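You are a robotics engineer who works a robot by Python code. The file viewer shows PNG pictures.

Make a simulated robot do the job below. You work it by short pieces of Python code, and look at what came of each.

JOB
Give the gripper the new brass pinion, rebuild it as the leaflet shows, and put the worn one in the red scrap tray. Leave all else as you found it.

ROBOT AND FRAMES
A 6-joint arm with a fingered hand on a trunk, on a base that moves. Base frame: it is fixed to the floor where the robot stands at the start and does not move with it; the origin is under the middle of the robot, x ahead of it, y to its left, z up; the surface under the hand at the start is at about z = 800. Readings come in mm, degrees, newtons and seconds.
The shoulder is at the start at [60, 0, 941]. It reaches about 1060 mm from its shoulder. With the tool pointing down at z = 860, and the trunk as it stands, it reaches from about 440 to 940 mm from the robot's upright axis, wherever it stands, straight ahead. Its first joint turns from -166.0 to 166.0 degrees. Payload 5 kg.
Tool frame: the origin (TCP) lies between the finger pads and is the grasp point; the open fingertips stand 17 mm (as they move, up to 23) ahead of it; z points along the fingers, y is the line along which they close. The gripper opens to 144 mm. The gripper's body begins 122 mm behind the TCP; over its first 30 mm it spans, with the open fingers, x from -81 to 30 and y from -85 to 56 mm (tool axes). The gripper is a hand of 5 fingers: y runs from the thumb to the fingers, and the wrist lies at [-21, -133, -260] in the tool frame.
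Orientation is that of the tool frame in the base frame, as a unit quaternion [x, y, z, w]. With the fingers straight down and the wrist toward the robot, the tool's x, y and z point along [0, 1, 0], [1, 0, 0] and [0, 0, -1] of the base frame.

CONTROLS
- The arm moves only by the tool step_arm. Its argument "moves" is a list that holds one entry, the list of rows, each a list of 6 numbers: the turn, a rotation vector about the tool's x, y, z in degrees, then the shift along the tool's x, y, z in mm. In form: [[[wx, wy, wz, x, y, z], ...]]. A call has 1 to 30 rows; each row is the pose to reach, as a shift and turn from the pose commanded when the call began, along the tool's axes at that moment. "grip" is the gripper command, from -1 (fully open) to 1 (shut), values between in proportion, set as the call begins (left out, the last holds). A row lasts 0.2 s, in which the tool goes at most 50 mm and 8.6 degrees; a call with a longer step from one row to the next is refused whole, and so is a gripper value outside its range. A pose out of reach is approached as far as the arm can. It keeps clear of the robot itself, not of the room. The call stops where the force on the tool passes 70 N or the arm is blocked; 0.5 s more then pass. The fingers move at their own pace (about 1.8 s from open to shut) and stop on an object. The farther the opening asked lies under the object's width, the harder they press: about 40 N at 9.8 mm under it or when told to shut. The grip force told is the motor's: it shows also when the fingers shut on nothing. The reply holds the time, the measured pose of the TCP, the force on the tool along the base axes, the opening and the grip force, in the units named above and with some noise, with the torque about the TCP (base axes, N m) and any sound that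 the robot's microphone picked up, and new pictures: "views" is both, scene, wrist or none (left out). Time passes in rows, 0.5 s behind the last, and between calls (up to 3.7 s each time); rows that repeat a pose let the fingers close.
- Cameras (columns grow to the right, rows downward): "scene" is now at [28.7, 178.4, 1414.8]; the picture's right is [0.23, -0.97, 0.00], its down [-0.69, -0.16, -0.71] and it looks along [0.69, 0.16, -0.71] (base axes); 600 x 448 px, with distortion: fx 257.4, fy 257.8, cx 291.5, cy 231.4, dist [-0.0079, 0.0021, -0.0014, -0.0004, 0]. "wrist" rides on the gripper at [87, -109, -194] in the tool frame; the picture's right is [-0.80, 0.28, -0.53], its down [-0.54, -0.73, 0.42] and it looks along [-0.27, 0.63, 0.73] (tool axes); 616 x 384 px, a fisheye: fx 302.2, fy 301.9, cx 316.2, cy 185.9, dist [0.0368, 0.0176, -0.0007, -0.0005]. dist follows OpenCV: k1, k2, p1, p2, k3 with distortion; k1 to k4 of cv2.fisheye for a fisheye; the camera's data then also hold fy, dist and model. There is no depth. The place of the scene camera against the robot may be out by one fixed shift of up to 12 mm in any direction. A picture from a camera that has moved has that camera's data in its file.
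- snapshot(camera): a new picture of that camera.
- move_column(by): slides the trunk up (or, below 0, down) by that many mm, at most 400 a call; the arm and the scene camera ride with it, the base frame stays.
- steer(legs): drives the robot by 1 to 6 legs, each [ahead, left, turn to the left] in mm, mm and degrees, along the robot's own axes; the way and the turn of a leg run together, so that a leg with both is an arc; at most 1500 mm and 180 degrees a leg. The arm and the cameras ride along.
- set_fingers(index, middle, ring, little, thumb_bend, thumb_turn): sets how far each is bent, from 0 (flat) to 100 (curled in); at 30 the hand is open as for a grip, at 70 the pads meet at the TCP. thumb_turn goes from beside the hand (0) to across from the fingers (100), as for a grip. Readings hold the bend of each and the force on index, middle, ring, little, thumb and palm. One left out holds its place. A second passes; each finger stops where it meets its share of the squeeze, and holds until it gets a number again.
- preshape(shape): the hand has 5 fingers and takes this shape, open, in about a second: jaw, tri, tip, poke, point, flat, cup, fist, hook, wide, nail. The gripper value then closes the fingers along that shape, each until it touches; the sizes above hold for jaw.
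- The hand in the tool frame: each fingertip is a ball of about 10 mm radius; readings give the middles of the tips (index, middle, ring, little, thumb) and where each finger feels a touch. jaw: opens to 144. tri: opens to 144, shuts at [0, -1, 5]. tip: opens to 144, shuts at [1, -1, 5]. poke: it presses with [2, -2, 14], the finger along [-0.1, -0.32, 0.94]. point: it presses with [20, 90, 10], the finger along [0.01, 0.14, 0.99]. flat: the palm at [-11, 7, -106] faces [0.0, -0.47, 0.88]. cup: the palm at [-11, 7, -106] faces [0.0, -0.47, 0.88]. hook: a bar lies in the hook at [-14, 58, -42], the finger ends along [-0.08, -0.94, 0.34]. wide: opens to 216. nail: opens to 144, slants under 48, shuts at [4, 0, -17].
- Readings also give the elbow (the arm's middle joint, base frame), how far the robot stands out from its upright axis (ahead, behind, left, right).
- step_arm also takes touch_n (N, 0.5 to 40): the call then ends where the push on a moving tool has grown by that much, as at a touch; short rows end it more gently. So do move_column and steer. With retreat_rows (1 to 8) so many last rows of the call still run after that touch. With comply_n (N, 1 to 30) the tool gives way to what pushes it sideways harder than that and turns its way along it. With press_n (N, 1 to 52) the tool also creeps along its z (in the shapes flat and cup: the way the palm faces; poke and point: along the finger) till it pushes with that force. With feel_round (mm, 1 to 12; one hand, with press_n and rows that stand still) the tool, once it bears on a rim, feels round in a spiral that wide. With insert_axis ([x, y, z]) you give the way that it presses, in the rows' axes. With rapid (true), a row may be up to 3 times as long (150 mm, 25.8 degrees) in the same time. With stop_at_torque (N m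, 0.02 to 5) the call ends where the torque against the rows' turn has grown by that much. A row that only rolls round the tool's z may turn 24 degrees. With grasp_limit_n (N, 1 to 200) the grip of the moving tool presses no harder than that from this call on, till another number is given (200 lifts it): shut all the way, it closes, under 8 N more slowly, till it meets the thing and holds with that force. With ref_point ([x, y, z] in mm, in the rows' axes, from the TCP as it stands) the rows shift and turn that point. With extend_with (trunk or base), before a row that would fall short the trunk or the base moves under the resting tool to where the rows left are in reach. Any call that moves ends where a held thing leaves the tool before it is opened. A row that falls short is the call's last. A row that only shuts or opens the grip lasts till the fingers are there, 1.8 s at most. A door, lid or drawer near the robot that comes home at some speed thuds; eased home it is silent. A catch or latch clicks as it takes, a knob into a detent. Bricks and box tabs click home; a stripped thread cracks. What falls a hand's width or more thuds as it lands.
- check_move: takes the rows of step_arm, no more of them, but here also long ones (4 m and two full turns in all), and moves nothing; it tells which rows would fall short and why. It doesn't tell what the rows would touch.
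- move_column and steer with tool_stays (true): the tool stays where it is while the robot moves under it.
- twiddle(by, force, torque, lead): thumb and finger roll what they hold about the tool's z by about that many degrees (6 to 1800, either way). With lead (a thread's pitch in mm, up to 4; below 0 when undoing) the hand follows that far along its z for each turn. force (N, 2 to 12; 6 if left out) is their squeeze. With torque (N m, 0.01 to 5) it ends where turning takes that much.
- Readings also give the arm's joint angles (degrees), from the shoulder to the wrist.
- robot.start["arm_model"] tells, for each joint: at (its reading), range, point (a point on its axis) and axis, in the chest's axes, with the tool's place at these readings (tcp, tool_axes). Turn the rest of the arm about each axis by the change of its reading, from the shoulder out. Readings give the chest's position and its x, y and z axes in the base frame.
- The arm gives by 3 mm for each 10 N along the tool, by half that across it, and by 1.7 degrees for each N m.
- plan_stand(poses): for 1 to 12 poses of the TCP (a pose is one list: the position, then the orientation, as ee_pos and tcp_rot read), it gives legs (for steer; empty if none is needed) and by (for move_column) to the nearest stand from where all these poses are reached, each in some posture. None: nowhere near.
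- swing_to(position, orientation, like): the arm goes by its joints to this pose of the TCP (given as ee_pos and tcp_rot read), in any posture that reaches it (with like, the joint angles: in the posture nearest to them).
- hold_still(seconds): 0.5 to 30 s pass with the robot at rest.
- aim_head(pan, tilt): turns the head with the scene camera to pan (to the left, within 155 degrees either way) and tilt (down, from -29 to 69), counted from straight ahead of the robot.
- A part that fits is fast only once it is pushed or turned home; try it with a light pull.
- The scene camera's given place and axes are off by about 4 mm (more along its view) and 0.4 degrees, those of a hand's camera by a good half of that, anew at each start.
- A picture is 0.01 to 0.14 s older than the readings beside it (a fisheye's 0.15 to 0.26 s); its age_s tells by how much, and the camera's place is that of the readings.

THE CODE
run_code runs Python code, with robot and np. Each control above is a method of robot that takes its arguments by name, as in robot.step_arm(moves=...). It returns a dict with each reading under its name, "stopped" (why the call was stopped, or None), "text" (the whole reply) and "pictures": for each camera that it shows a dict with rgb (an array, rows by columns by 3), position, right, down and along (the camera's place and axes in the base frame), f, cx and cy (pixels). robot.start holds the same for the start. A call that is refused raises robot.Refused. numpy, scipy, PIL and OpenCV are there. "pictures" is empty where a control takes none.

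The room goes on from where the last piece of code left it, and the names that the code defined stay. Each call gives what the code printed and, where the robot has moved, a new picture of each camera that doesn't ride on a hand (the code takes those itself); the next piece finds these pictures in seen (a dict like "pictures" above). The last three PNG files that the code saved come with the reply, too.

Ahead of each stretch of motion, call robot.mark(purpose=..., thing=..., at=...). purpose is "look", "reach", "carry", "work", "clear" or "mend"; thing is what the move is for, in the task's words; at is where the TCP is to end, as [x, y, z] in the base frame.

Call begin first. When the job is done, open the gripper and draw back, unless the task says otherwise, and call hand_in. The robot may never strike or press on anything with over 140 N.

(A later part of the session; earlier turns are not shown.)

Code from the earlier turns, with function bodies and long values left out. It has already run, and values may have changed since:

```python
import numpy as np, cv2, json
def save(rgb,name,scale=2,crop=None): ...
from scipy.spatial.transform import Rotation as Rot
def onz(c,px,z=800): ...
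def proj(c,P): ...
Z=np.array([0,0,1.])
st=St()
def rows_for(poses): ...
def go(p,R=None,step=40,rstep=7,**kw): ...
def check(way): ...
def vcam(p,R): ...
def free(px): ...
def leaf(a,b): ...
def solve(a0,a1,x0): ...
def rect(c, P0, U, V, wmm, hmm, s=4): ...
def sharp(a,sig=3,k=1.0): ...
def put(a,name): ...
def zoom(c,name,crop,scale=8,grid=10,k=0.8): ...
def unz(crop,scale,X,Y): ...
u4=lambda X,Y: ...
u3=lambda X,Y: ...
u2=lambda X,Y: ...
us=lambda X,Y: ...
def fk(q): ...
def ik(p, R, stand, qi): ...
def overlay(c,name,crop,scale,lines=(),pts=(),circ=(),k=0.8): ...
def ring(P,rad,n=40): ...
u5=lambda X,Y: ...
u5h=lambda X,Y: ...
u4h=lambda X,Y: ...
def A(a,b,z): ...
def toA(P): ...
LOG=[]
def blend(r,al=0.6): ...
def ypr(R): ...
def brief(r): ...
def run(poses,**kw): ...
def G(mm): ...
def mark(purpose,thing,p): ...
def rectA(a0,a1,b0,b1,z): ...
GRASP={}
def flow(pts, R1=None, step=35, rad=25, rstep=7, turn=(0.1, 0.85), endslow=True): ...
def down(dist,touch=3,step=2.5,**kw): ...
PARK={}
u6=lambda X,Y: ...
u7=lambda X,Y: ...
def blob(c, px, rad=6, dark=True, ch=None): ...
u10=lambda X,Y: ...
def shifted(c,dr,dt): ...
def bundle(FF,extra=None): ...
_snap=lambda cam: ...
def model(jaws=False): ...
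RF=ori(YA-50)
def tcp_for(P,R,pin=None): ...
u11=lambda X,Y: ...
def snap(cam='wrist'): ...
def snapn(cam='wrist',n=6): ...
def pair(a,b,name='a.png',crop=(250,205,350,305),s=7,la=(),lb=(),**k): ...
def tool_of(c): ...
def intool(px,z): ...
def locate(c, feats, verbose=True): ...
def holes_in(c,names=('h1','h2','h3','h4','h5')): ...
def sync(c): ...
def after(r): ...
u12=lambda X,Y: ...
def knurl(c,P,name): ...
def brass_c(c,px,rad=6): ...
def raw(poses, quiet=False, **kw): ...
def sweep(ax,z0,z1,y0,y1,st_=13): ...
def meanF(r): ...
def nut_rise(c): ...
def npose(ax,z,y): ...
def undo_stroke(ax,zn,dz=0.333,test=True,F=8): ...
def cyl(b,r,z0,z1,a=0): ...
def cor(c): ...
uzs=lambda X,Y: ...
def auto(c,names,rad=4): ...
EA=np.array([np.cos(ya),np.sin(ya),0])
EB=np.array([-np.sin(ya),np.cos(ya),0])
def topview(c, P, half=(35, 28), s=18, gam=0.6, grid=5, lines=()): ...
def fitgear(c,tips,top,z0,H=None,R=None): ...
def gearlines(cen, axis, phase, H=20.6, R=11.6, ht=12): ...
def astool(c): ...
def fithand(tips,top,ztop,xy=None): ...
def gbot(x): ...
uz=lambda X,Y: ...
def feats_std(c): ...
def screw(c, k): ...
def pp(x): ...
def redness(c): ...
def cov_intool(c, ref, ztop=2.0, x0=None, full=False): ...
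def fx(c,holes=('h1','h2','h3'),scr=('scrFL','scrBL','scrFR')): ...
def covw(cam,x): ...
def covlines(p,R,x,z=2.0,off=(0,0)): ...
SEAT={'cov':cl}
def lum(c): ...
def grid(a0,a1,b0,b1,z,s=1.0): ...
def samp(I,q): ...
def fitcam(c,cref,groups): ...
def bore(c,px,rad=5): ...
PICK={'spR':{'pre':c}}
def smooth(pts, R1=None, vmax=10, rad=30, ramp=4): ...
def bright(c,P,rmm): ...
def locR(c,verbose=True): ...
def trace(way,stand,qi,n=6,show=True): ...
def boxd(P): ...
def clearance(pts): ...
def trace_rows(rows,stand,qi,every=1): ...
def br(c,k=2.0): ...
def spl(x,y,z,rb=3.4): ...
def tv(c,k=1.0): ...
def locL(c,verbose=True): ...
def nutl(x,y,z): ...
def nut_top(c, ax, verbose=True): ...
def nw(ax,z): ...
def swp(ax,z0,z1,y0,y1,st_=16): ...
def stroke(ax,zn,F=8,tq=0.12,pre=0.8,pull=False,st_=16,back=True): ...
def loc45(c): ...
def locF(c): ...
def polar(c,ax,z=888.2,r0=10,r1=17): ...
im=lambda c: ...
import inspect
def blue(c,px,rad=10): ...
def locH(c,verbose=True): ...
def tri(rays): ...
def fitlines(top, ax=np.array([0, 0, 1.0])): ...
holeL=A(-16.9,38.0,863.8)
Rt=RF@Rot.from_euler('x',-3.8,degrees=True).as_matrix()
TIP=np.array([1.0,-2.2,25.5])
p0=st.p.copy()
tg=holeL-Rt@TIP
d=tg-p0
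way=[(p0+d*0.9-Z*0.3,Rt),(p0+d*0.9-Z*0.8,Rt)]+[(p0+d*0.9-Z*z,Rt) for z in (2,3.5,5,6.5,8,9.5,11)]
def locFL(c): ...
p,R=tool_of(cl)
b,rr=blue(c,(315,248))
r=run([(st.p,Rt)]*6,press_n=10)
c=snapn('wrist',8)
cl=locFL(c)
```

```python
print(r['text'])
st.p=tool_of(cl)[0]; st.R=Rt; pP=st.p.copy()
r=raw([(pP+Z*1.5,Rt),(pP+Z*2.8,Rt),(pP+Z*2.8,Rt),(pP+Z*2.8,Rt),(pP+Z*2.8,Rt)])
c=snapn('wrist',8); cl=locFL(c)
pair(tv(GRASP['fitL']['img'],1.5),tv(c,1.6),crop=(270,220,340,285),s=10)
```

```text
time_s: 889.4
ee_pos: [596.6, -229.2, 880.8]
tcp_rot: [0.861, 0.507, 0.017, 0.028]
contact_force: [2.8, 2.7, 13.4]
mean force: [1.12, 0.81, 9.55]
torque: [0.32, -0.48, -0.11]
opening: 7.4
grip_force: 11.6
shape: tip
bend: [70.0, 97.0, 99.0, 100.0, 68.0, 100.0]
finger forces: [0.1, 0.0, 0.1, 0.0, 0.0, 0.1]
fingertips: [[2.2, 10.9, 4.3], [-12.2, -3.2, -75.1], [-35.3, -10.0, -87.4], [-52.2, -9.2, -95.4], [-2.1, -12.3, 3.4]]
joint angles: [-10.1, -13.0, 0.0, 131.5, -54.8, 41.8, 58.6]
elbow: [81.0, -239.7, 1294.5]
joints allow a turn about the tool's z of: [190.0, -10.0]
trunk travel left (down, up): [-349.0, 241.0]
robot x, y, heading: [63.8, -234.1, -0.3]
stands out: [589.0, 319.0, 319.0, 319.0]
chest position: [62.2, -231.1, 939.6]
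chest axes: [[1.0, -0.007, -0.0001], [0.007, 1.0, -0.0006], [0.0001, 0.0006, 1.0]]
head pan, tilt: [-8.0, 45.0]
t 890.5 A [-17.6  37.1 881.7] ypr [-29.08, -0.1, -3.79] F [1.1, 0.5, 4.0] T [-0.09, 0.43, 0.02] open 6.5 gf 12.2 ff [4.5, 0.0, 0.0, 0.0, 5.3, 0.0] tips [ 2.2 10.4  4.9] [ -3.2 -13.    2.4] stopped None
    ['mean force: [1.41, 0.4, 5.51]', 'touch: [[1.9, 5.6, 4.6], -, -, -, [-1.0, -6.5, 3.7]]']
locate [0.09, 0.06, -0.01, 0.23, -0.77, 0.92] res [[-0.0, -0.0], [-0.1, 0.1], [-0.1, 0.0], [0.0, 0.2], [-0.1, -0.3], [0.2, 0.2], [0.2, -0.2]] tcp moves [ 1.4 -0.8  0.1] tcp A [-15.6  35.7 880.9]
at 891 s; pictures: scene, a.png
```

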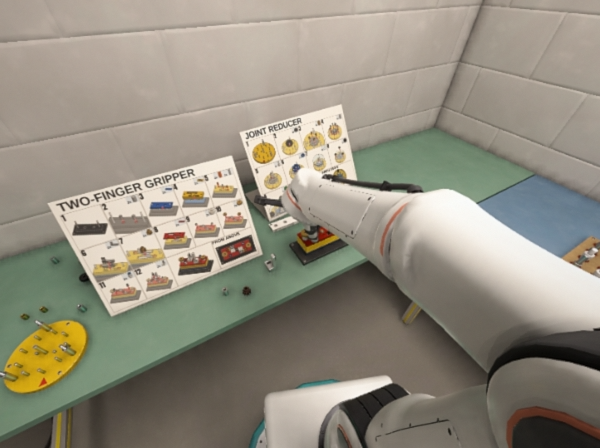

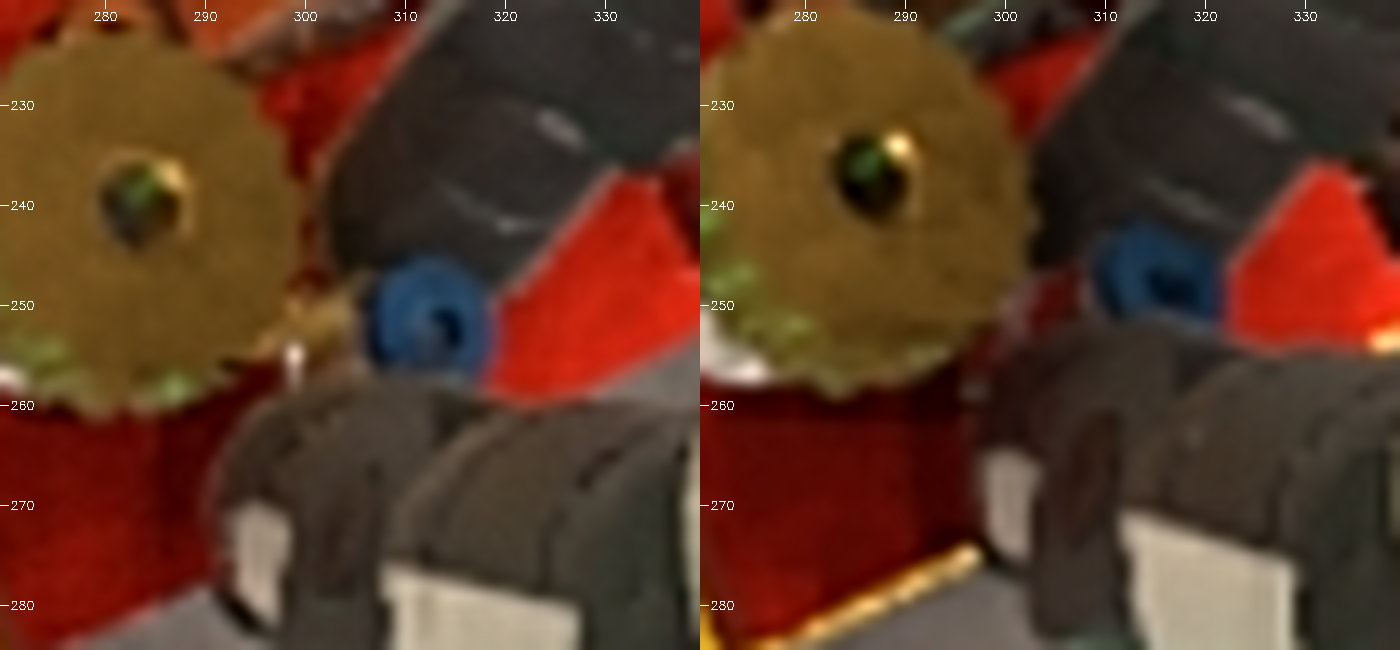

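```python
pC=tool_of(cl)[0]-Z*1.6      # where the hand is commanded now
st.p=pC; st.R=Rt
tgt=A(-16.0,35.0,884.3)
mark('mend','blue-top fitting',tgt)
r=raw([(pC+Z*1.0,Rt)]*2+[(pC+Z*1.5,Rt)]*2+[((pC+tgt)/2+Z*0.5,RF@Rot.from_euler('x',-1.9,degrees=True).as_matrix()),(tgt,RF),(tgt,RF)],grip=G(24),grasp_limit_n=200)
c=snapn('wrist',12); cl=locFL(c)
g=GRASP['fitL']['pre']; gd=locate(g,holes_in(g,('h1','h2','h3','h4'))+[screw(g,k) for k in ('scrFL','scrBL')]+auto(g,['bush']))
for nm,cc,px in (('old',gd,(311,253)),('now',cl,(312,252))):
    b,rr=blue(cc,px); print(nm,b.round(1),round(rr,2),[toA(onz(cc,b,z)).round(1).tolist() for z in (884,885,886)])
pair(tv(g,1.5),tv(c,1.6),crop=(270,220,340,285),s=10)
```

```text
t 893.2 A [-17.5  36.1 886.1] ypr [-29.08, 0.17, 0.3] F [0.8, 0.8, -0.2] T [-0.03, 0.02, 0.03] open 24.5 gf 0.2 ff [0.1, 0.0, 0.0, 0.1, 0.0, 0.0] tips [-0.3 22.   6.5] [  0.3 -23.3   4.2] stopped None
locate [0.02, 0.1, -0.05, 0.1, 0.05, 1.28] res [[-0.1, 0.3], [-0.0, 0.1], [-0.0, 0.1], [0.2, -0.1], [-0.2, -0.6], [0.1, 0.3], [0.2, -0.3]] tcp moves [ 0.5 -1.2 -0.6] tcp A [-17.3  34.6 884.8]
locate [0.05, -0.03, -0.08, 0.31, -0.16, -0.92] res [[-0.2, -0.2], [-0.2, 0.0], [-0.1, -0.1], [0.0, 0.2], [0.2, -0.0], [0.0, 0.2], [0.3, -0.2]] tcp moves [-0.1  0.3  0.9] tcp A [-14.9  34.2 884. ]
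old [311.1 253.2] 5.97 [[-16.8, 39.1, 884.0], [-16.8, 39.8, 885.0], [-16.8, 40.5, 886.0]]
now [311.3 248.8] 6.21 [[-16.1, 37.0, 884.0], [-16.1, 37.7, 885.0], [-16.2, 38.4, 886.0]]
at 893 s; pictures: scene, a.png
```

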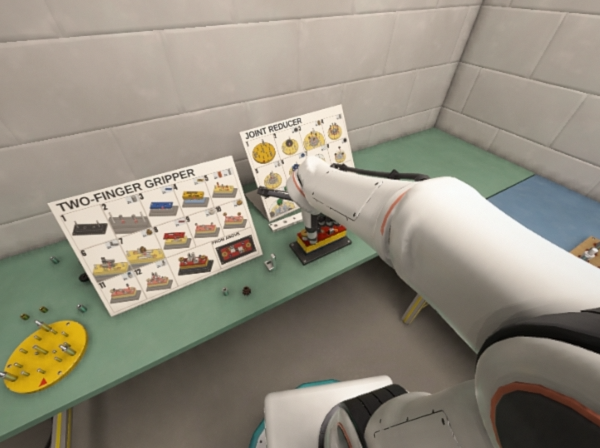

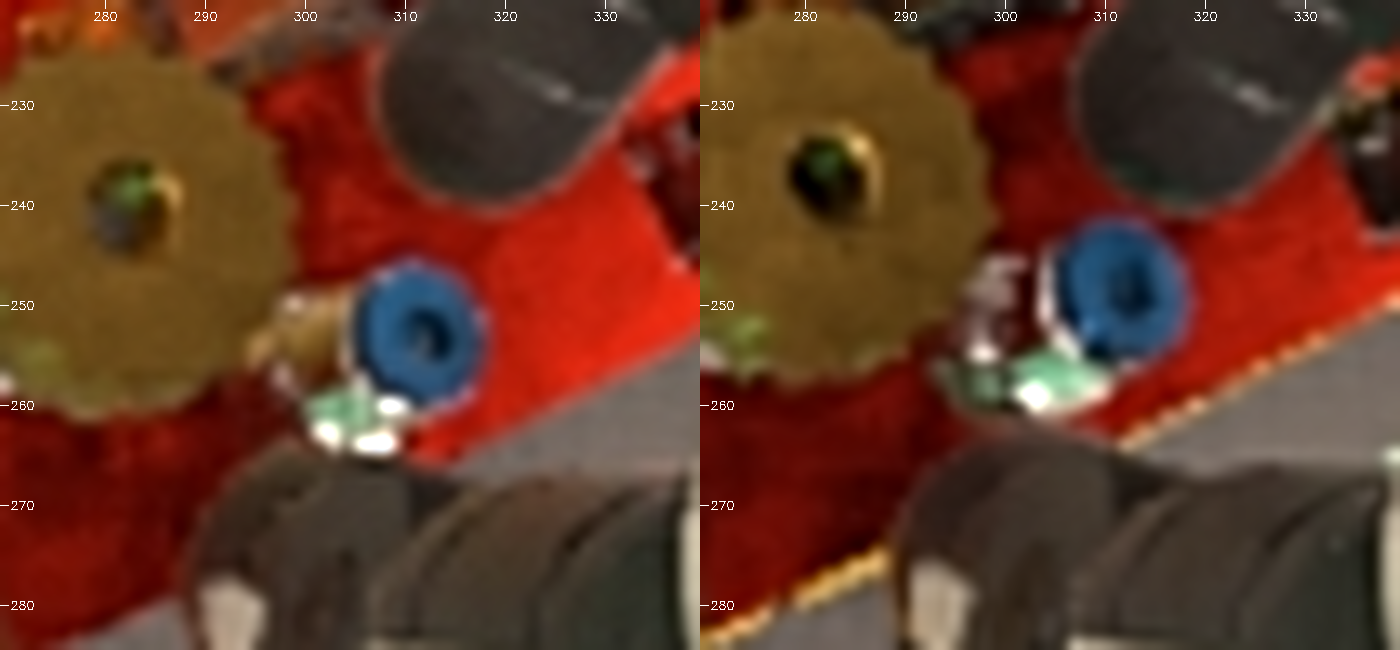

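```python
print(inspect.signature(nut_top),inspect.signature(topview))
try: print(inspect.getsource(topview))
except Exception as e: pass
def tview(c,z,ctr,half=32,s=10):
    u=np.arange(-half,half,1/s); aa,bb=np.meshgrid(ctr[0]-u,ctr[1]-u,indexing='ij')
    P=A(0,0,z)+aa.reshape(-1,1)*EA+bb.reshape(-1,1)*EB
    px=proj(c,P).reshape(aa.shape+(2,)).astype(np.float32)
    im=cv2.remap(np.asarray(c['rgb'],np.float32),px[...,0],px[...,1],cv2.INTER_CUBIC)
    im=np.clip(sharp(im,s*0.8,0.8)*1.4,0,255).astype(np.uint8).copy()
    for v in range(int(np.ceil((ctr[1]-half)/10))*10,int(ctr[1]+half),10):
        X=int((ctr[1]+half-v)*s); cv2.line(im,(X,0),(X,im.shape[0]),(255,255,255),1); cv2.putText(im,str(v),(X+2,12),0,0.4,(255,255,0),1)
    for v in range(int(np.ceil((ctr[0]-half)/10))*10,int(ctr[0]+half),10):
        Y=int((ctr[0]+half-v)*s); cv2.line(im,(0,Y),(im.shape[1],Y),(255,255,255),1); cv2.putText(im,str(v),(2,Y-2),0,0.4,(255,255,0),1)
    return im
put(np.vstack([np.hstack([tview(cc,z,(-5,45),28,11) for cc in (gd,cl)]) for z in (885,863.5)]),'a.png')
```

```text
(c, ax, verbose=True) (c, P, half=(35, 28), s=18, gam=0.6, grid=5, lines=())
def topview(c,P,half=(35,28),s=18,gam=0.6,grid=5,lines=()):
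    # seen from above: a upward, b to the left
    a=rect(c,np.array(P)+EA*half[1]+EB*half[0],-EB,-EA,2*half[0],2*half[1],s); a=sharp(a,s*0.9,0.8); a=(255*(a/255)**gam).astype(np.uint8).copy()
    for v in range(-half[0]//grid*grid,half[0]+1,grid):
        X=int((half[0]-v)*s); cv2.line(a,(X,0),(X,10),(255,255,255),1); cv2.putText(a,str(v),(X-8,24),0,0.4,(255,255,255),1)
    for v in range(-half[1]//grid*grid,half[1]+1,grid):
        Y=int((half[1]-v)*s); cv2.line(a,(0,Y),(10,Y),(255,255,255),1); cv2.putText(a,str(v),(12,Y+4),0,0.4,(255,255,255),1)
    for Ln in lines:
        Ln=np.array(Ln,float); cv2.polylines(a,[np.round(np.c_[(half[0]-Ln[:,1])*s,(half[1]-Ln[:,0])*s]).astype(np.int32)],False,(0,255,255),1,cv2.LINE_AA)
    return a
at 893 s; pictures: a.png
```

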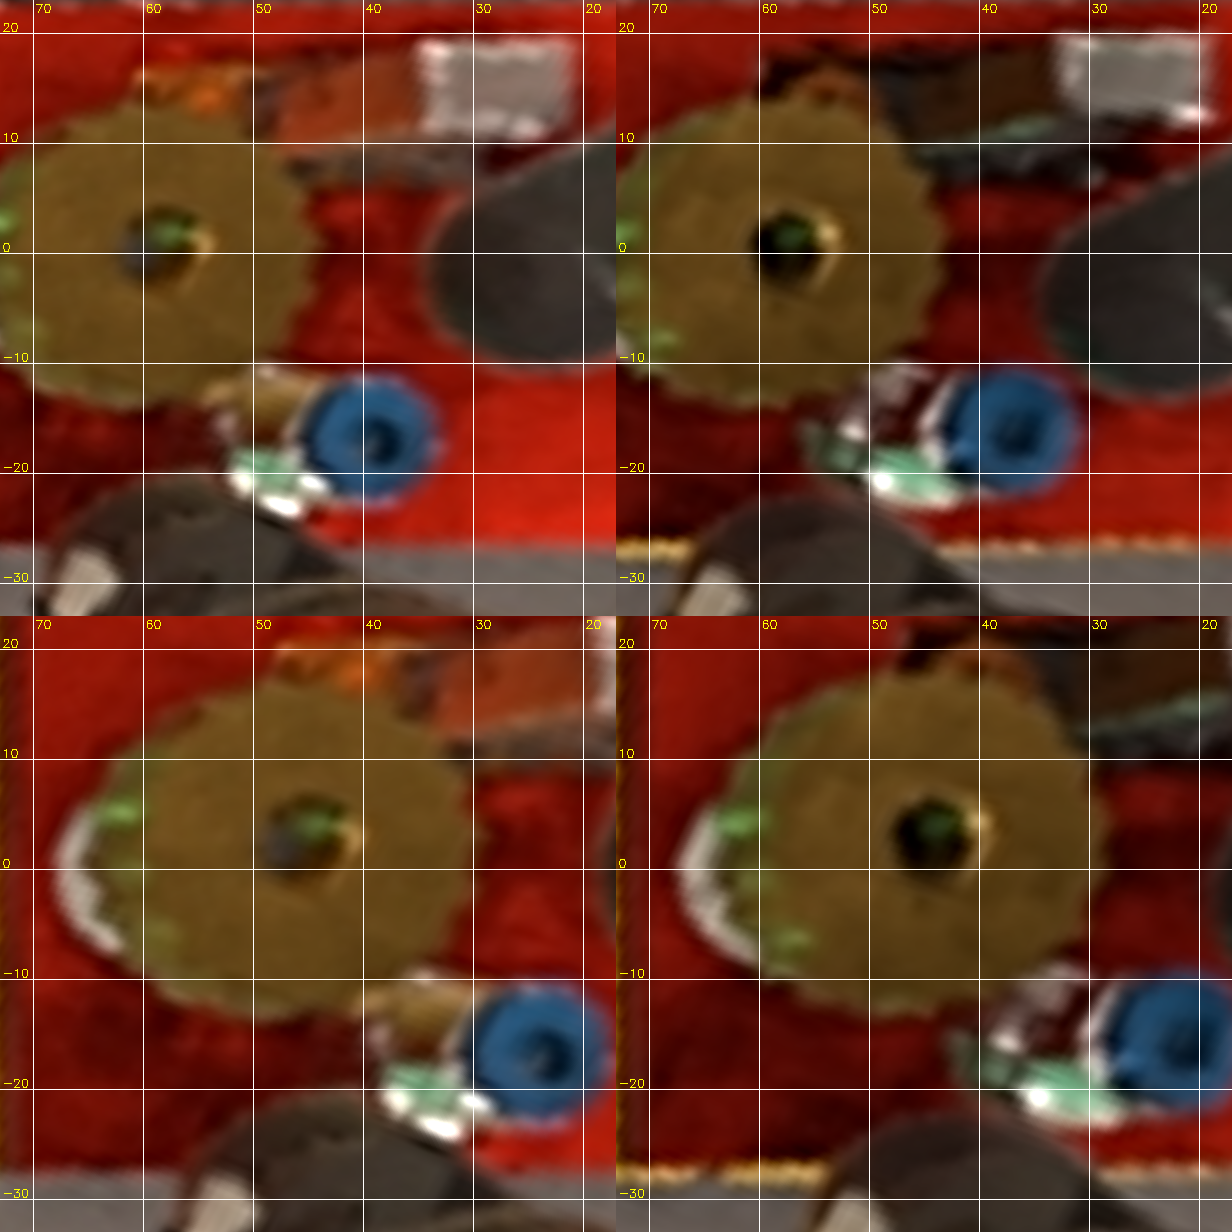

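```python
FREE1=dict(c=cl)
st.p=tool_of(cl)[0]; st.R=RF
tgt=A(-16.5,36.0,884.2)
mark('work','blue-top fitting',tgt)
r=raw([(tgt,RF),(tgt,RF)],quiet=True)
r=raw([(tgt,RF)],grip=1,grasp_limit_n=10)
c=snapn('wrist',10); cl=locFL(c)
b,rr=blue(c,(313,250)); print(b.round(1),round(rr,2),[toA(onz(cl,b,z)).round(1).tolist() for z in (884,885,886)])
pair(tv(GRASP['fitL']['img'],1.5),tv(c,1.6),crop=(270,220,340,285),s=10)
```

```text
t 895.2 A [-14.8  38.6 884.1] ypr [-29.08, 0.17, 0.3] F [0.7, -0.9, 1.3] T [-0.03, -0.03, -0.06] open 7.6 gf 9.6 ff [10.3, 0.0, 0.0, 0.0, 8.5, 0.0] tips [ 0.9 12.1  6.8] [  0.  -16.8   4.4] stopped None
    ['mean force: [0.36, -0.29, 0.2]', 'touch: [[1.2, 5.5, 5.3], -, -, -, [2.1, -7.4, 3.8]]']
locate [-0.03, -0.06, -0.04, -0.76, 0.01, 0.76] res [[-0.3, 0.1], [-0.1, 0.1], [-0.1, 0.1], [0.1, 0.2], [-0.0, -0.4], [0.1, -0.0], [0.4, 0.0]] tcp moves [ 0.3  0.4 -1.1] tcp A [-15.7  36.4 883.9]
[312.7 248.7] 6.38 [[-14.9, 38.1, 884.0], [-15.0, 38.9, 885.0], [-15.0, 39.6, 886.0]]
at 895 s; pictures: scene, a.png
```

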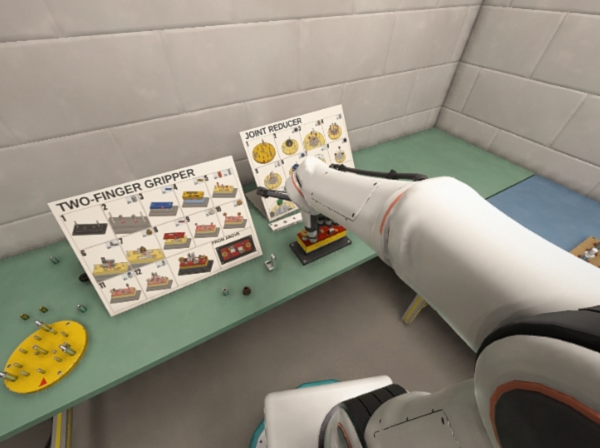

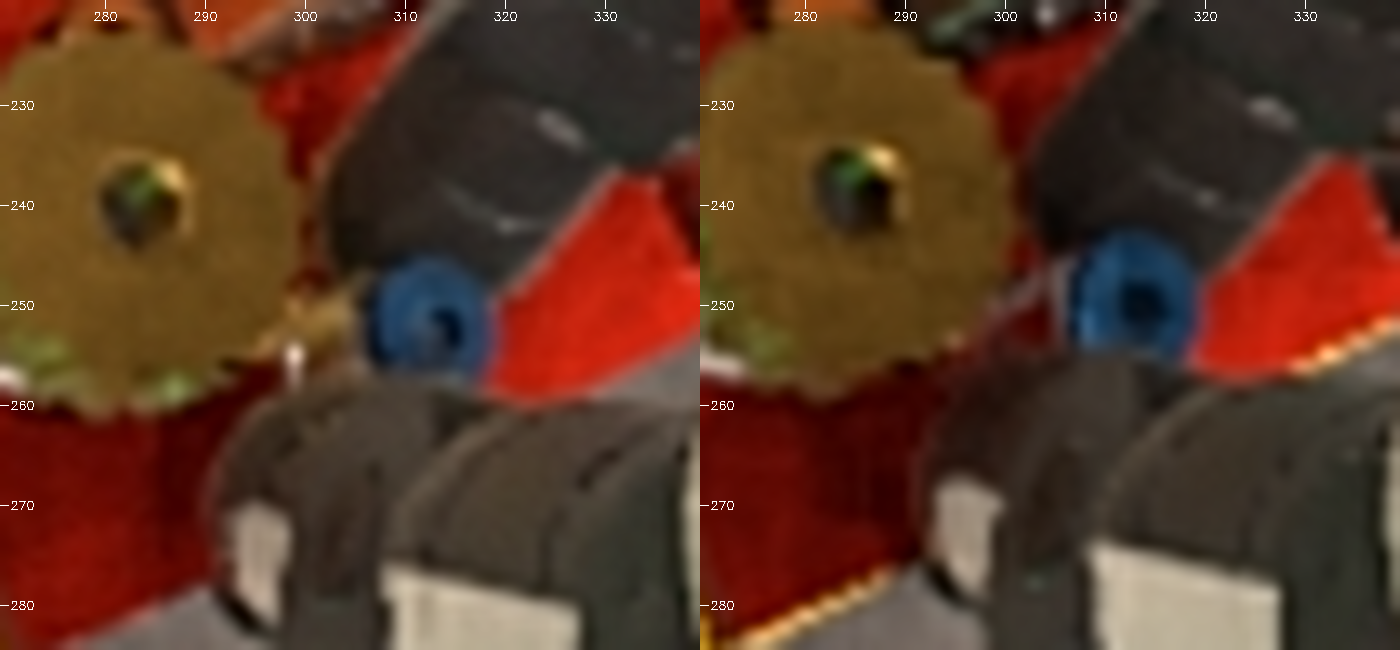

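```python
st.p=tool_of(cl)[0]; st.R=RF; p0=st.p.copy()
p1=p0-EA*1.1-EB*0.3
r=run([(p1,RF)]*8,press_n=18,grasp_limit_n=14)
c=snapn('wrist',10); cl=locFL(c)
b,rr=blue(c,(313,250)); print(b.round(1),round(rr,2),[toA(onz(cl,b,z)).round(1).tolist() for z in (884,885,886)])
pair(tv(GRASP['fitL']['img'],1.5),tv(c,1.6),crop=(270,220,340,285),s=10)
```

```text
t 897.3 A [-19.7  31.7 880.9] ypr [-29.33, 0.18, -0.37] F [3.5, -15.8, 9.6] T [0.03, 0.31, 0.04] open 5.1 gf 0.2 ff [11.3, 0.0, 0.1, 0.0, 8.9, 0.0] tips [2.8 6.3 3.8] [-5.  -2.5 -1. ] stopped None
    ['mean force: [-6.01, -16.39, 15.75]', 'touch: [[4.4, 2.0, 5.6], -, -, -, [1.0, -3.9, -1.2]]', 'heard: snap']
locate [-0.1, 0.03, -0.03, -0.06, 0.6, 0.58] res [[-0.1, -0.0], [-0.2, 0.1], [-0.0, 0.0], [0.2, 0.3], [-0.0, -0.3], [0.0, 0.1], [0.2, -0.1]] tcp moves [-0.7 -0.5 -0.7] tcp A [-19.9  31.1 880.2]
[306.1 244.7] 5.49 [[-14.4, 39.5, 884.0], [-14.5, 40.3, 885.0], [-14.5, 41.0, 886.0]]
at 897 s; pictures: scene, a.png
```

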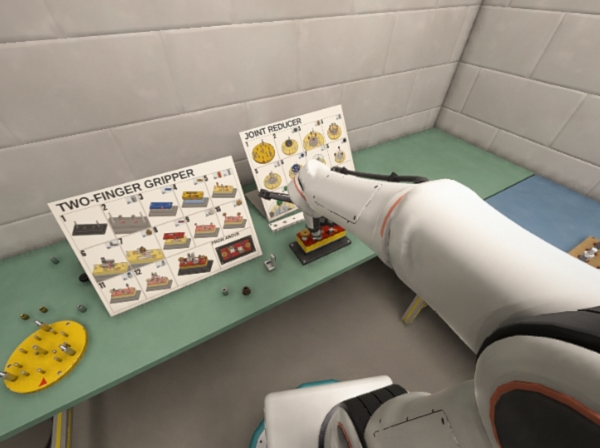

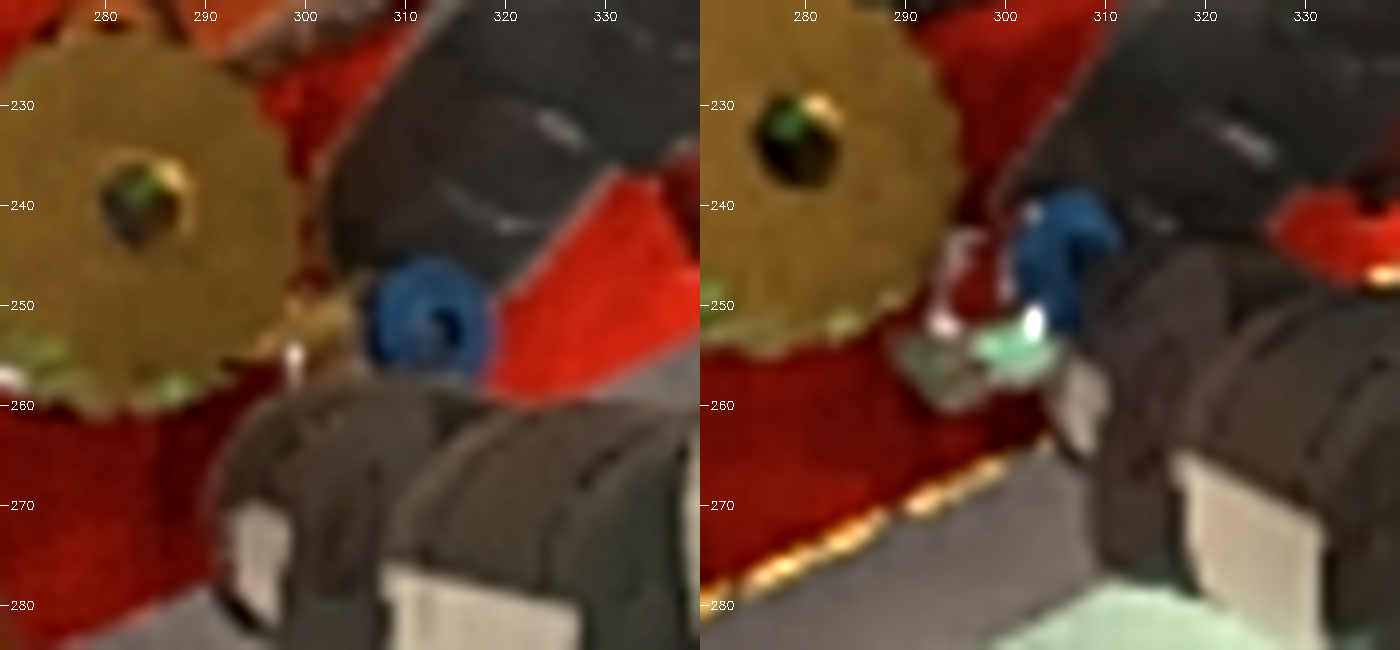

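```python
st.p=tool_of(cl)[0]; st.R=RF; p0=st.p.copy()
r=raw([(p0+Z*4,RF),(p0+Z*7,RF),(p0+Z*8,RF),(p0+Z*8,RF)],grip=G(24),grasp_limit_n=200)
c=snapn('wrist',12); cl=locFL(c)
b,rr=blue(c,proj(cl,A(-16.5,38.5,885))[0]); print(b.round(1),round(rr,2),[toA(onz(cl,b,z)).round(1).tolist() for z in (884,885,886)])
put(np.hstack([tview(cc,885,(-5,45),28,11) for cc in (gd,cl)]),'b.png')
pair(tv(GRASP['fitL']['pre'],1.5),tv(c,1.6),crop=(270,220,340,285),s=10)
```

```text
t 898.4 A [-18.4  38.  880.1] ypr [-29.23, 0.1, -0.06] F [0.3, -0.9, 2.1] T [-0.07, -0.07, -0.04] open 24.9 gf 0.0 ff [0.0, 0.0, 0.0, 0.1, 0.0, 0.1] tips [ 1.  21.7  5.5] [ -0.4 -22.8   3.8] stopped None
locate [-0.04, 0.02, -0.12, -0.24, 0.54, 1.04] res [[-0.2, 0.1], [-0.1, 0.2], [0.0, 0.2], [0.1, 0.0], [-0.1, -0.5], [0.1, 0.2], [0.2, -0.2]] tcp moves [-0.2 -0.6 -1.1] tcp A [-16.7  36.5 881.1]
[314.3 248.2] 6.12 [[-16.2, 38.8, 884.0], [-16.2, 39.5, 885.0], [-16.2, 40.3, 886.0]]
at 900 s; pictures: scene, b.png, a.png
```

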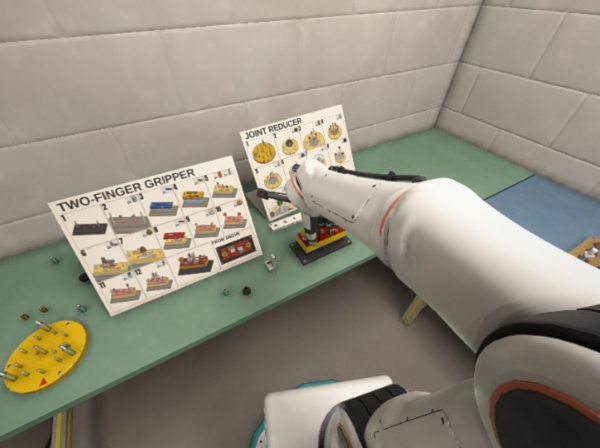

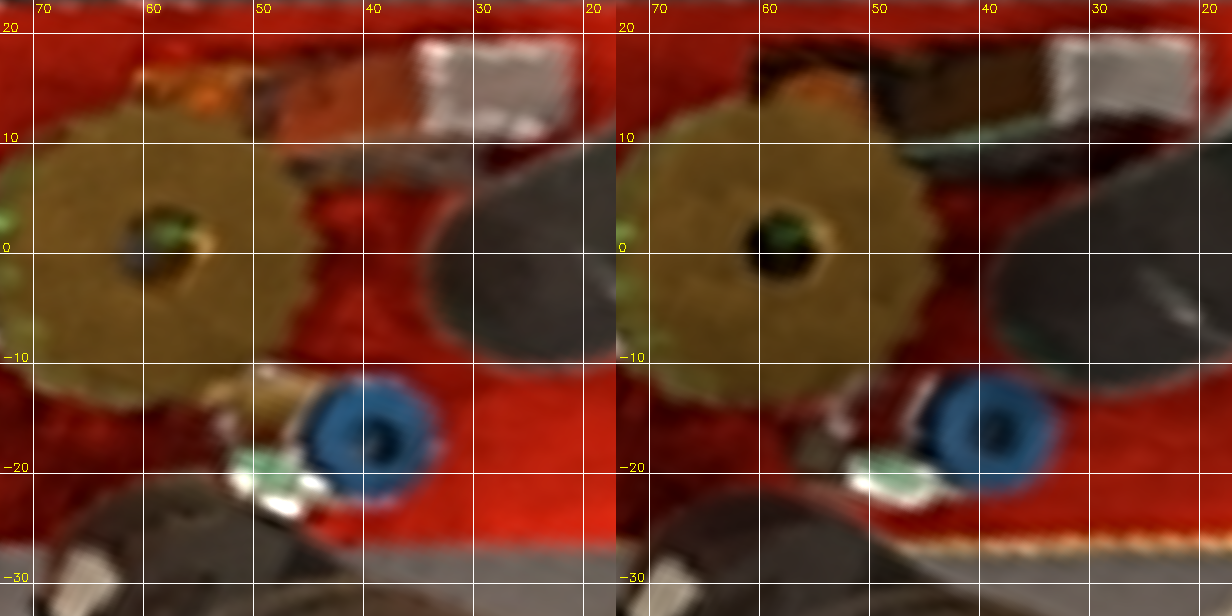

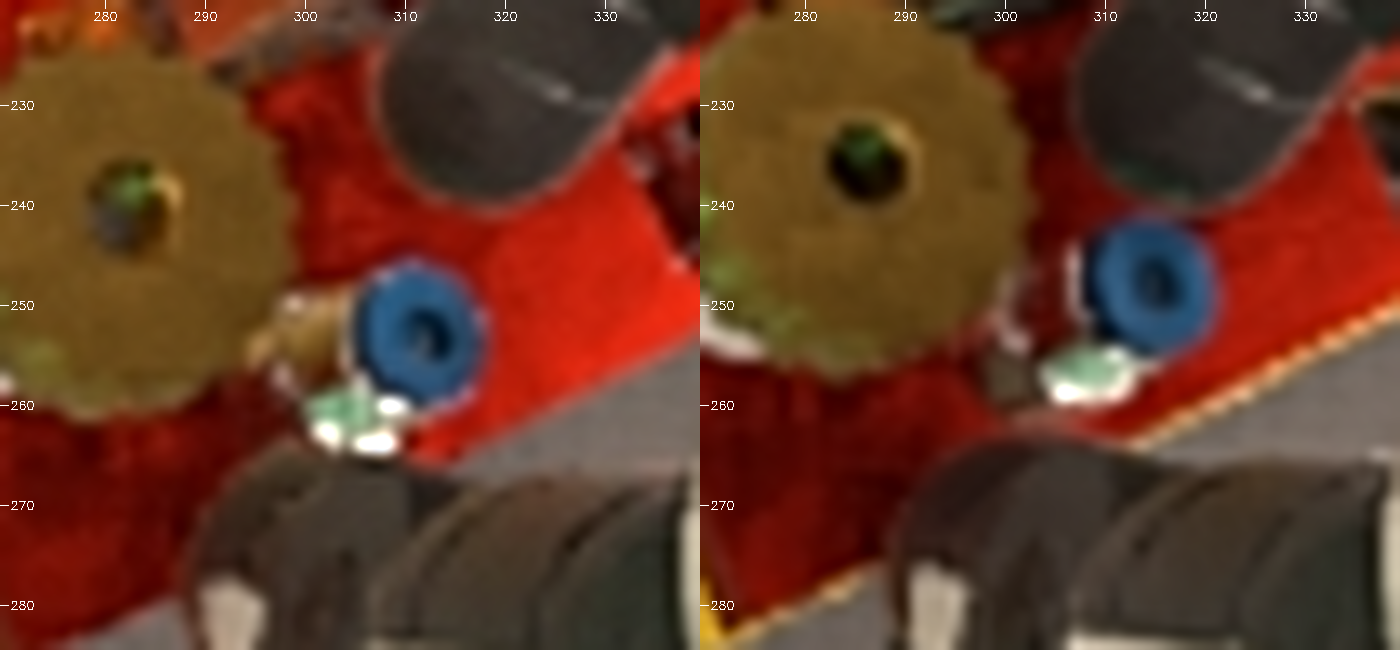

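```python
st.p=tool_of(cl)[0]; st.R=RF; p0=st.p+Z*2.6-EB*0.5
mark('work','blue-top fitting',p0)
r=raw([(p0,RF)]*7,grip=1,grasp_limit_n=9)
F0=meanF(r)
r=raw([(p0+Z*z,RF) for z in (0.4,0.8,1.2,1.5,1.5,1.5,1.5)],touch_n=3)
c=snapn('wrist',10); cl=locFL(c)
b,rr=blue(c,proj(cl,A(-16.5,38.5,885))[0]); print(b.round(1),round(rr,2),[toA(onz(cl,b,z)).round(1).tolist() for z in (884,885,886)])
pair(tv(GRASP['fitL']['img'],1.5),tv(c,1.6),crop=(270,220,340,285),s=10)
```

```text
t 901.7 A [-18.6  36.4 883.9] ypr [-29.23, 0.06, 0.1] F [-0.8, -0.1, 0.7] T [0.0, -0.01, 0.02] open 5.7 gf 8.7 ff [8.2, 0.0, 0.0, 0.0, 9.0, 0.1] tips [ 2.  13.2  5.7] [  0.  -15.3   3.8] stopped None
    ['mean force: [-0.73, 0.23, 0.09]', 'touch: [[2.4, 6.1, 6.5], -, -, -, [0.8, -6.0, 4.0]]']
t 903.2 A [-18.2  37.9 884.8] ypr [-29.23, 0.06, 0.1] F [0.4, -1.0, -3.7] T [-0.02, 0.01, -0.03] open 5.7 gf 9.7 ff [8.3, 0.0, 0.0, 0.0, 8.0, 0.1] tips [ 2.  13.2  5.7] [  0.7 -14.3   4.4] stopped None
    ['mean force: [-0.05, -0.11, -2.4]', 'touch: [[2.9, 6.0, 6.6], -, -, -, [2.3, -6.1, 4.1]]']
locate [0.02, -0.0, -0.11, 0.26, -0.15, 1.03] res [[-0.3, 0.0], [-0.0, -0.0], [-0.1, -0.0], [-0.2, 0.2], [0.1, -0.5], [0.2, 0.1], [0.3, 0.1]] tcp moves [ 0.6 -0.8 -0.5] tcp A [-17.1  36.8 884.1]
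[312.2 246.3] 5.7 [[-14.5, 37.9, 884.0], [-14.6, 38.7, 885.0], [-14.6, 39.4, 886.0]]
at 903 s; pictures: scene, a.png
```

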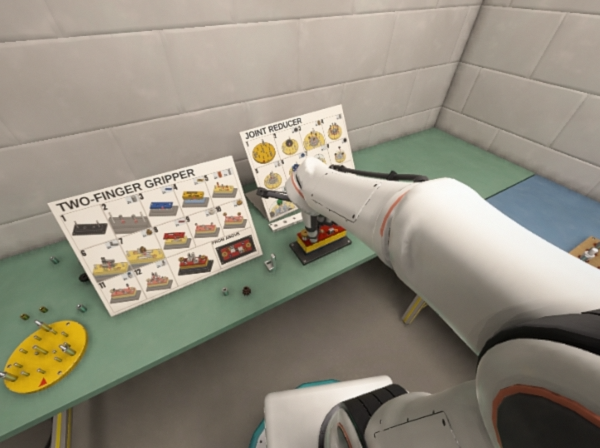

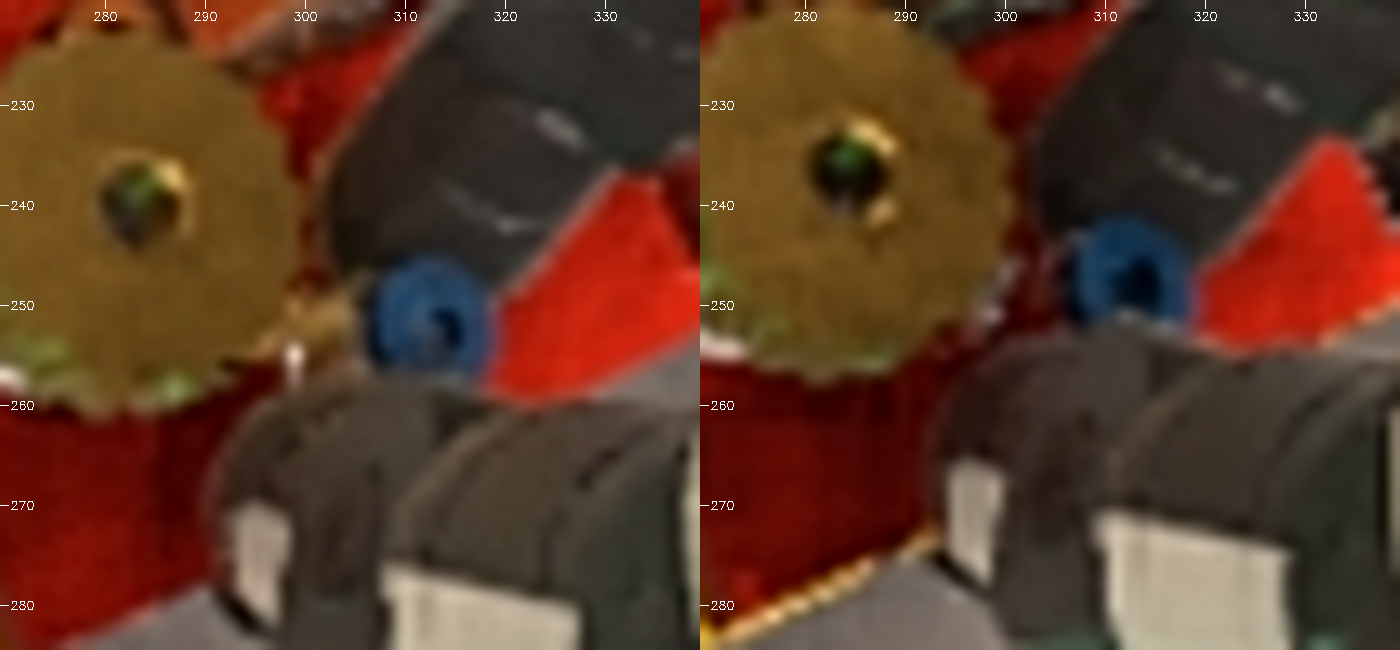

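```python
p0=st.p.copy()
mark('clear','blue-top fitting',p0+Z*28)
r=raw([(p0,RF)],grip=G(24),grasp_limit_n=200)
c=snapn('wrist',8); cl=locFL(c); SEAT['fitL']=dict(c=cl)
b,rr=blue(c,proj(cl,A(-16.5,38.5,885))[0]); print(b.round(1),round(rr,2),[toA(onz(cl,b,z)).round(1).tolist() for z in (884,885,886)])
ok=np.linalg.norm(toA(onz(cl,b,885))[:2]-np.array([-16.3,39.2]))<1.5
print(ok)
if ok:
    st.p=tool_of(cl)[0]; p0=st.p.copy()
    FT=np.array([0.9,-0.9,-1.0])
    topR=A(140.6,-64.8,831.6); gp=topR-RF@FT; hov=gp+Z*24; print(toA(gp))
    w1=[(p0+Z*z,RF) for z in (4,13)]
    st.p=p0+Z*13
    w2=flow([p0+Z*32,A(62,-17,918),hov+Z*25,hov],RF,step=32,rad=22)
    st.p=p0
    print([toA(p).round(0).tolist() for p,R in w1+w2])
    mark('reach','blue-top fitting',gp)
    r=run(w1+w2+[w2[-1]])
    c=snapn('wrist',8); save(c['rgb'],'a.png',2)
    ch=locate(c,holes_in(c,('h1','h2','h3','h4'))+auto(c,['bush']))
    b,rr=blue(c,proj(ch,topR)[0]); print(b,rr,[toA(onz(ch,b,z)).round(1).tolist() for z in (830,831,832)])
```

```text
t 904.9 A [-16.8  36.8 885.4] ypr [-29.23, 0.16, 0.04] F [0.9, -0.7, -0.1] T [-0.01, -0.02, -0.01] open 22.0 gf 0.1 ff [0.1, 0.0, 0.0, 0.0, 0.1, 0.0] tips [ 1.3 21.7  6. ] [ -0.3 -24.1   4.8] stopped None
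    ['mean force: [-0.03, -0.03, -1.2]']
locate [0.08, 0.04, -0.08, 0.21, -0.56, 1.4] res [[-0.2, -0.1], [0.1, 0.2], [-0.2, 0.2], [0.0, 0.0], [0.0, -0.5], [0.2, 0.2], [0.1, -0.2]] tcp moves [ 1.3 -1.  -0.5] tcp A [-17.1  36.9 885.2]
[311.6 249.1] 6.15 [[-16.3, 38.9, 884.0], [-16.3, 39.6, 885.0], [-16.4, 40.4, 886.0]]
True
[140.5 -66.1 830.6]
[[-17.0, 37.0, 889.0], [-17.0, 37.0, 898.0], [-16.0, 36.0, 908.0], [-2.0, 27.0, 917.0], [21.0, 11.0, 918.0], [45.0, -5.0, 918.0], [68.0, -21.0, 914.0], [91.0, -35.0, 904.0], [113.0, -49.0, 893.0], [134.0, -62.0, 880.0], [140.0, -66.0, 863.0], [140.0, -66.0, 855.0]]
t 907.9 A [138.1 -66.9 855.7] ypr [-29.23, 0.16, 0.04] F [0.8, 0.4, 0.0] T [-0.01, -0.02, 0.03] open 21.9 gf 0.1 ff [0.0, 0.1, 0.1, 0.0, 0.1, 0.1] tips [ 1.3 21.7  6. ] [ -0.3 -24.1   4.8] stopped None
locate [-0.08, 0.04, -0.03, 0.59, 0.61, -0.35] res [[-0.0, 0.0], [-0.0, -0.0], [-0.1, -0.1], [0.0, 0.2], [0.1, 0.0]] tcp moves [-1.1 -0.5  0.3] tcp A [139.2 -66.4 854.4]
[298.8 255.1] 6.071624426416821 [[140.3, -66.2, 830.0], [140.3, -65.6, 831.0], [140.3, -64.9, 832.0]]
at 908 s; pictures: scene, a.png
```

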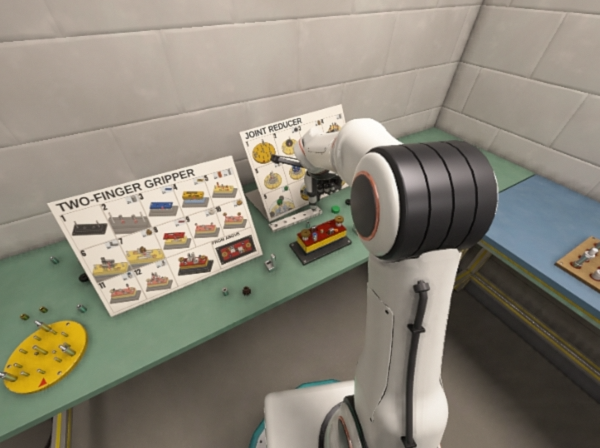

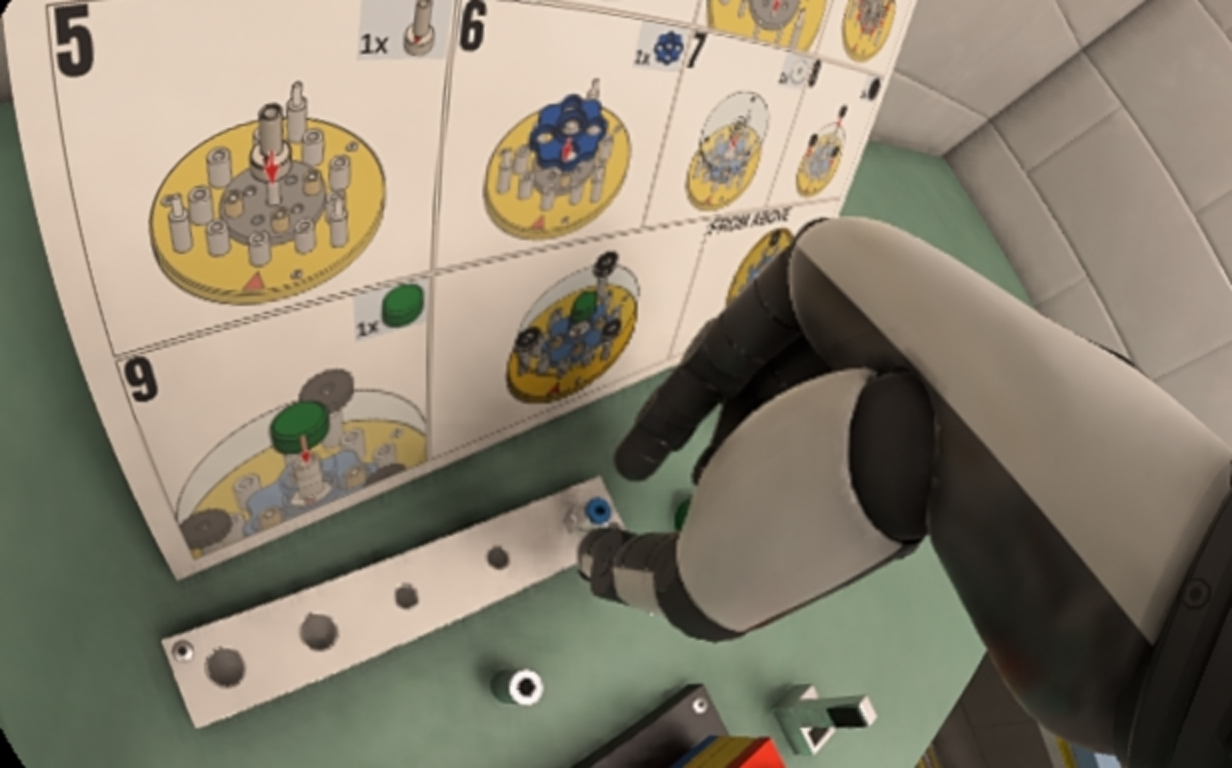

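```python
st.p=tool_of(ch)[0]; st.R=RF
FT=np.array([0.9,-0.7,-1.0]); topR=A(140.3,-65.1,831.8); gp=topR-RF@FT; print(toA(gp))
p0=st.p.copy()
way=[(p0+(gp-p0)*np.array([min(1,f*1.6),min(1,f*1.6),f]),RF) for f in (0.25,0.6,0.85,1,1)]
r=raw(way)
c=snapn('wrist',8); ch=locate(c,holes_in(c,('h1','h2','h3','h4'))+auto(c,['bush']))
b,rr=blue(c,(314,249)); print(b,rr,intool(b,-1).round(1),[toA(onz(ch,b,z)).round(1).tolist() for z in (831,832)])
pair(tv(PARK['fitR']['free'],1.2),tv(c,1.2),crop=(270,215,350,295),s=7)
```

```text
[140.1 -66.2 830.8]
t 908.9 A [141.1 -66.6 831.6] ypr [-29.23, 0.16, 0.04] F [-0.1, -0.2, 0.2] T [-0.01, 0.03, -0.01] open 21.9 gf 0.0 ff [0.0, 0.1, 0.1, 0.0, 0.0, 0.0] tips [ 1.3 21.7  6. ] [ -0.3 -24.1   4.8] stopped None
locate [0.02, 0.03, 0.01, 0.57, -1.08, -1.14] res [[-0.1, -0.1], [-0.1, 0.1], [-0.1, -0.2], [0.1, 0.0], [0.3, 0.1]] tcp moves [0.5 0.2 1.7] tcp A [141.3 -66.2 832.9]
[313.5 250.4] 6.362421685066366 [ 1.  -2.4 -1. ] [[140.6, -65.8, 831.0], [140.6, -65.1, 832.0]]
at 909 s; pictures: scene, a.png
```

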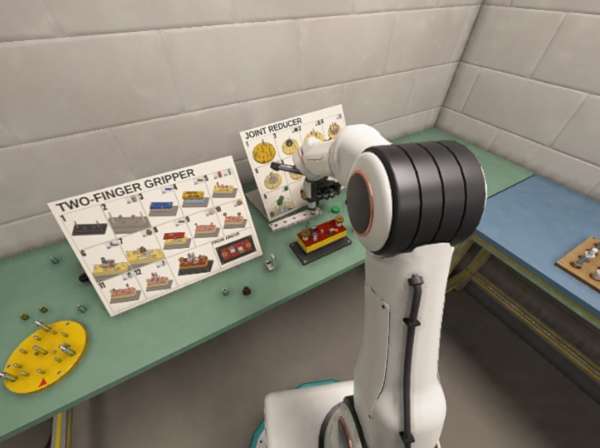

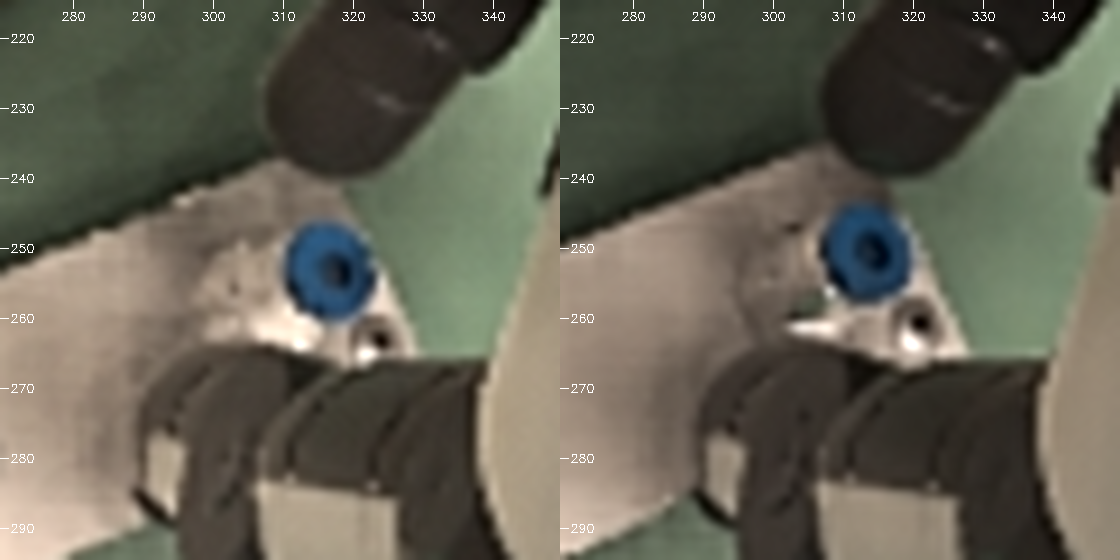

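```python
st.p=tool_of(ch)[0]; st.R=RF
p1=st.p+(gp-st.p)*0.75
r=raw([(p1,RF)]*2,quiet=True)
cpre=snapn('wrist',6); bp,rr=blue(cpre,(314,249)); print(bp,rr,intool(bp,-1).round(1))
r=raw([(p1,RF)],grip=1,grasp_limit_n=12)
c=snapn('wrist',10); ch=locate(c,holes_in(c,('h1','h2','h3','h4'))+auto(c,['bush']))
b,rr=blue(c,(314,249)); print(b,rr,intool(b,-1).round(1),[toA(onz(ch,b,z)).round(1).tolist() for z in (831,832)])
PICK['fitR']=dict(img=ch,pre=cpre,r=r)
pair(tv(cpre,1.2),tv(c,1.3),crop=(280,225,340,280),s=11)
```

```text
[315.  249.4] 6.382953205668115 [ 0.1 -0.9 -1. ]
t 911.0 A [140.3 -67.9 830.5] ypr [-29.23, 0.0, 0.0] F [0.9, -1.5, 1.6] T [0.0, -0.04, 0.0] open 4.9 gf 11.8 ff [14.4, 0.0, 0.0, 0.1, 12.4, 0.0] tips [ 2.2 11.9  5.4] [  0.2 -15.4   3.4] stopped None
    ['mean force: [0.42, -0.03, 1.54]', 'touch: [[2.4, 6.8, 8.5], -, -, -, [0.5, -6.6, 5.1]]']
locate [0.05, -0.01, -0.0, -0.04, -0.61, -0.33] res [[0.1, 0.0], [-0.1, 0.1], [-0.2, -0.2], [0.0, -0.1], [0.1, 0.1]] tcp moves [0.6 0.3 0.5] tcp A [140.9 -66.5 831. ]
[315.9 247.6] 6.251822083706086 [-0.2  0.9 -1. ] [[141.4, -68.0, 831.0], [141.3, -67.3, 832.0]]
at 911 s; pictures: scene, a.png
```

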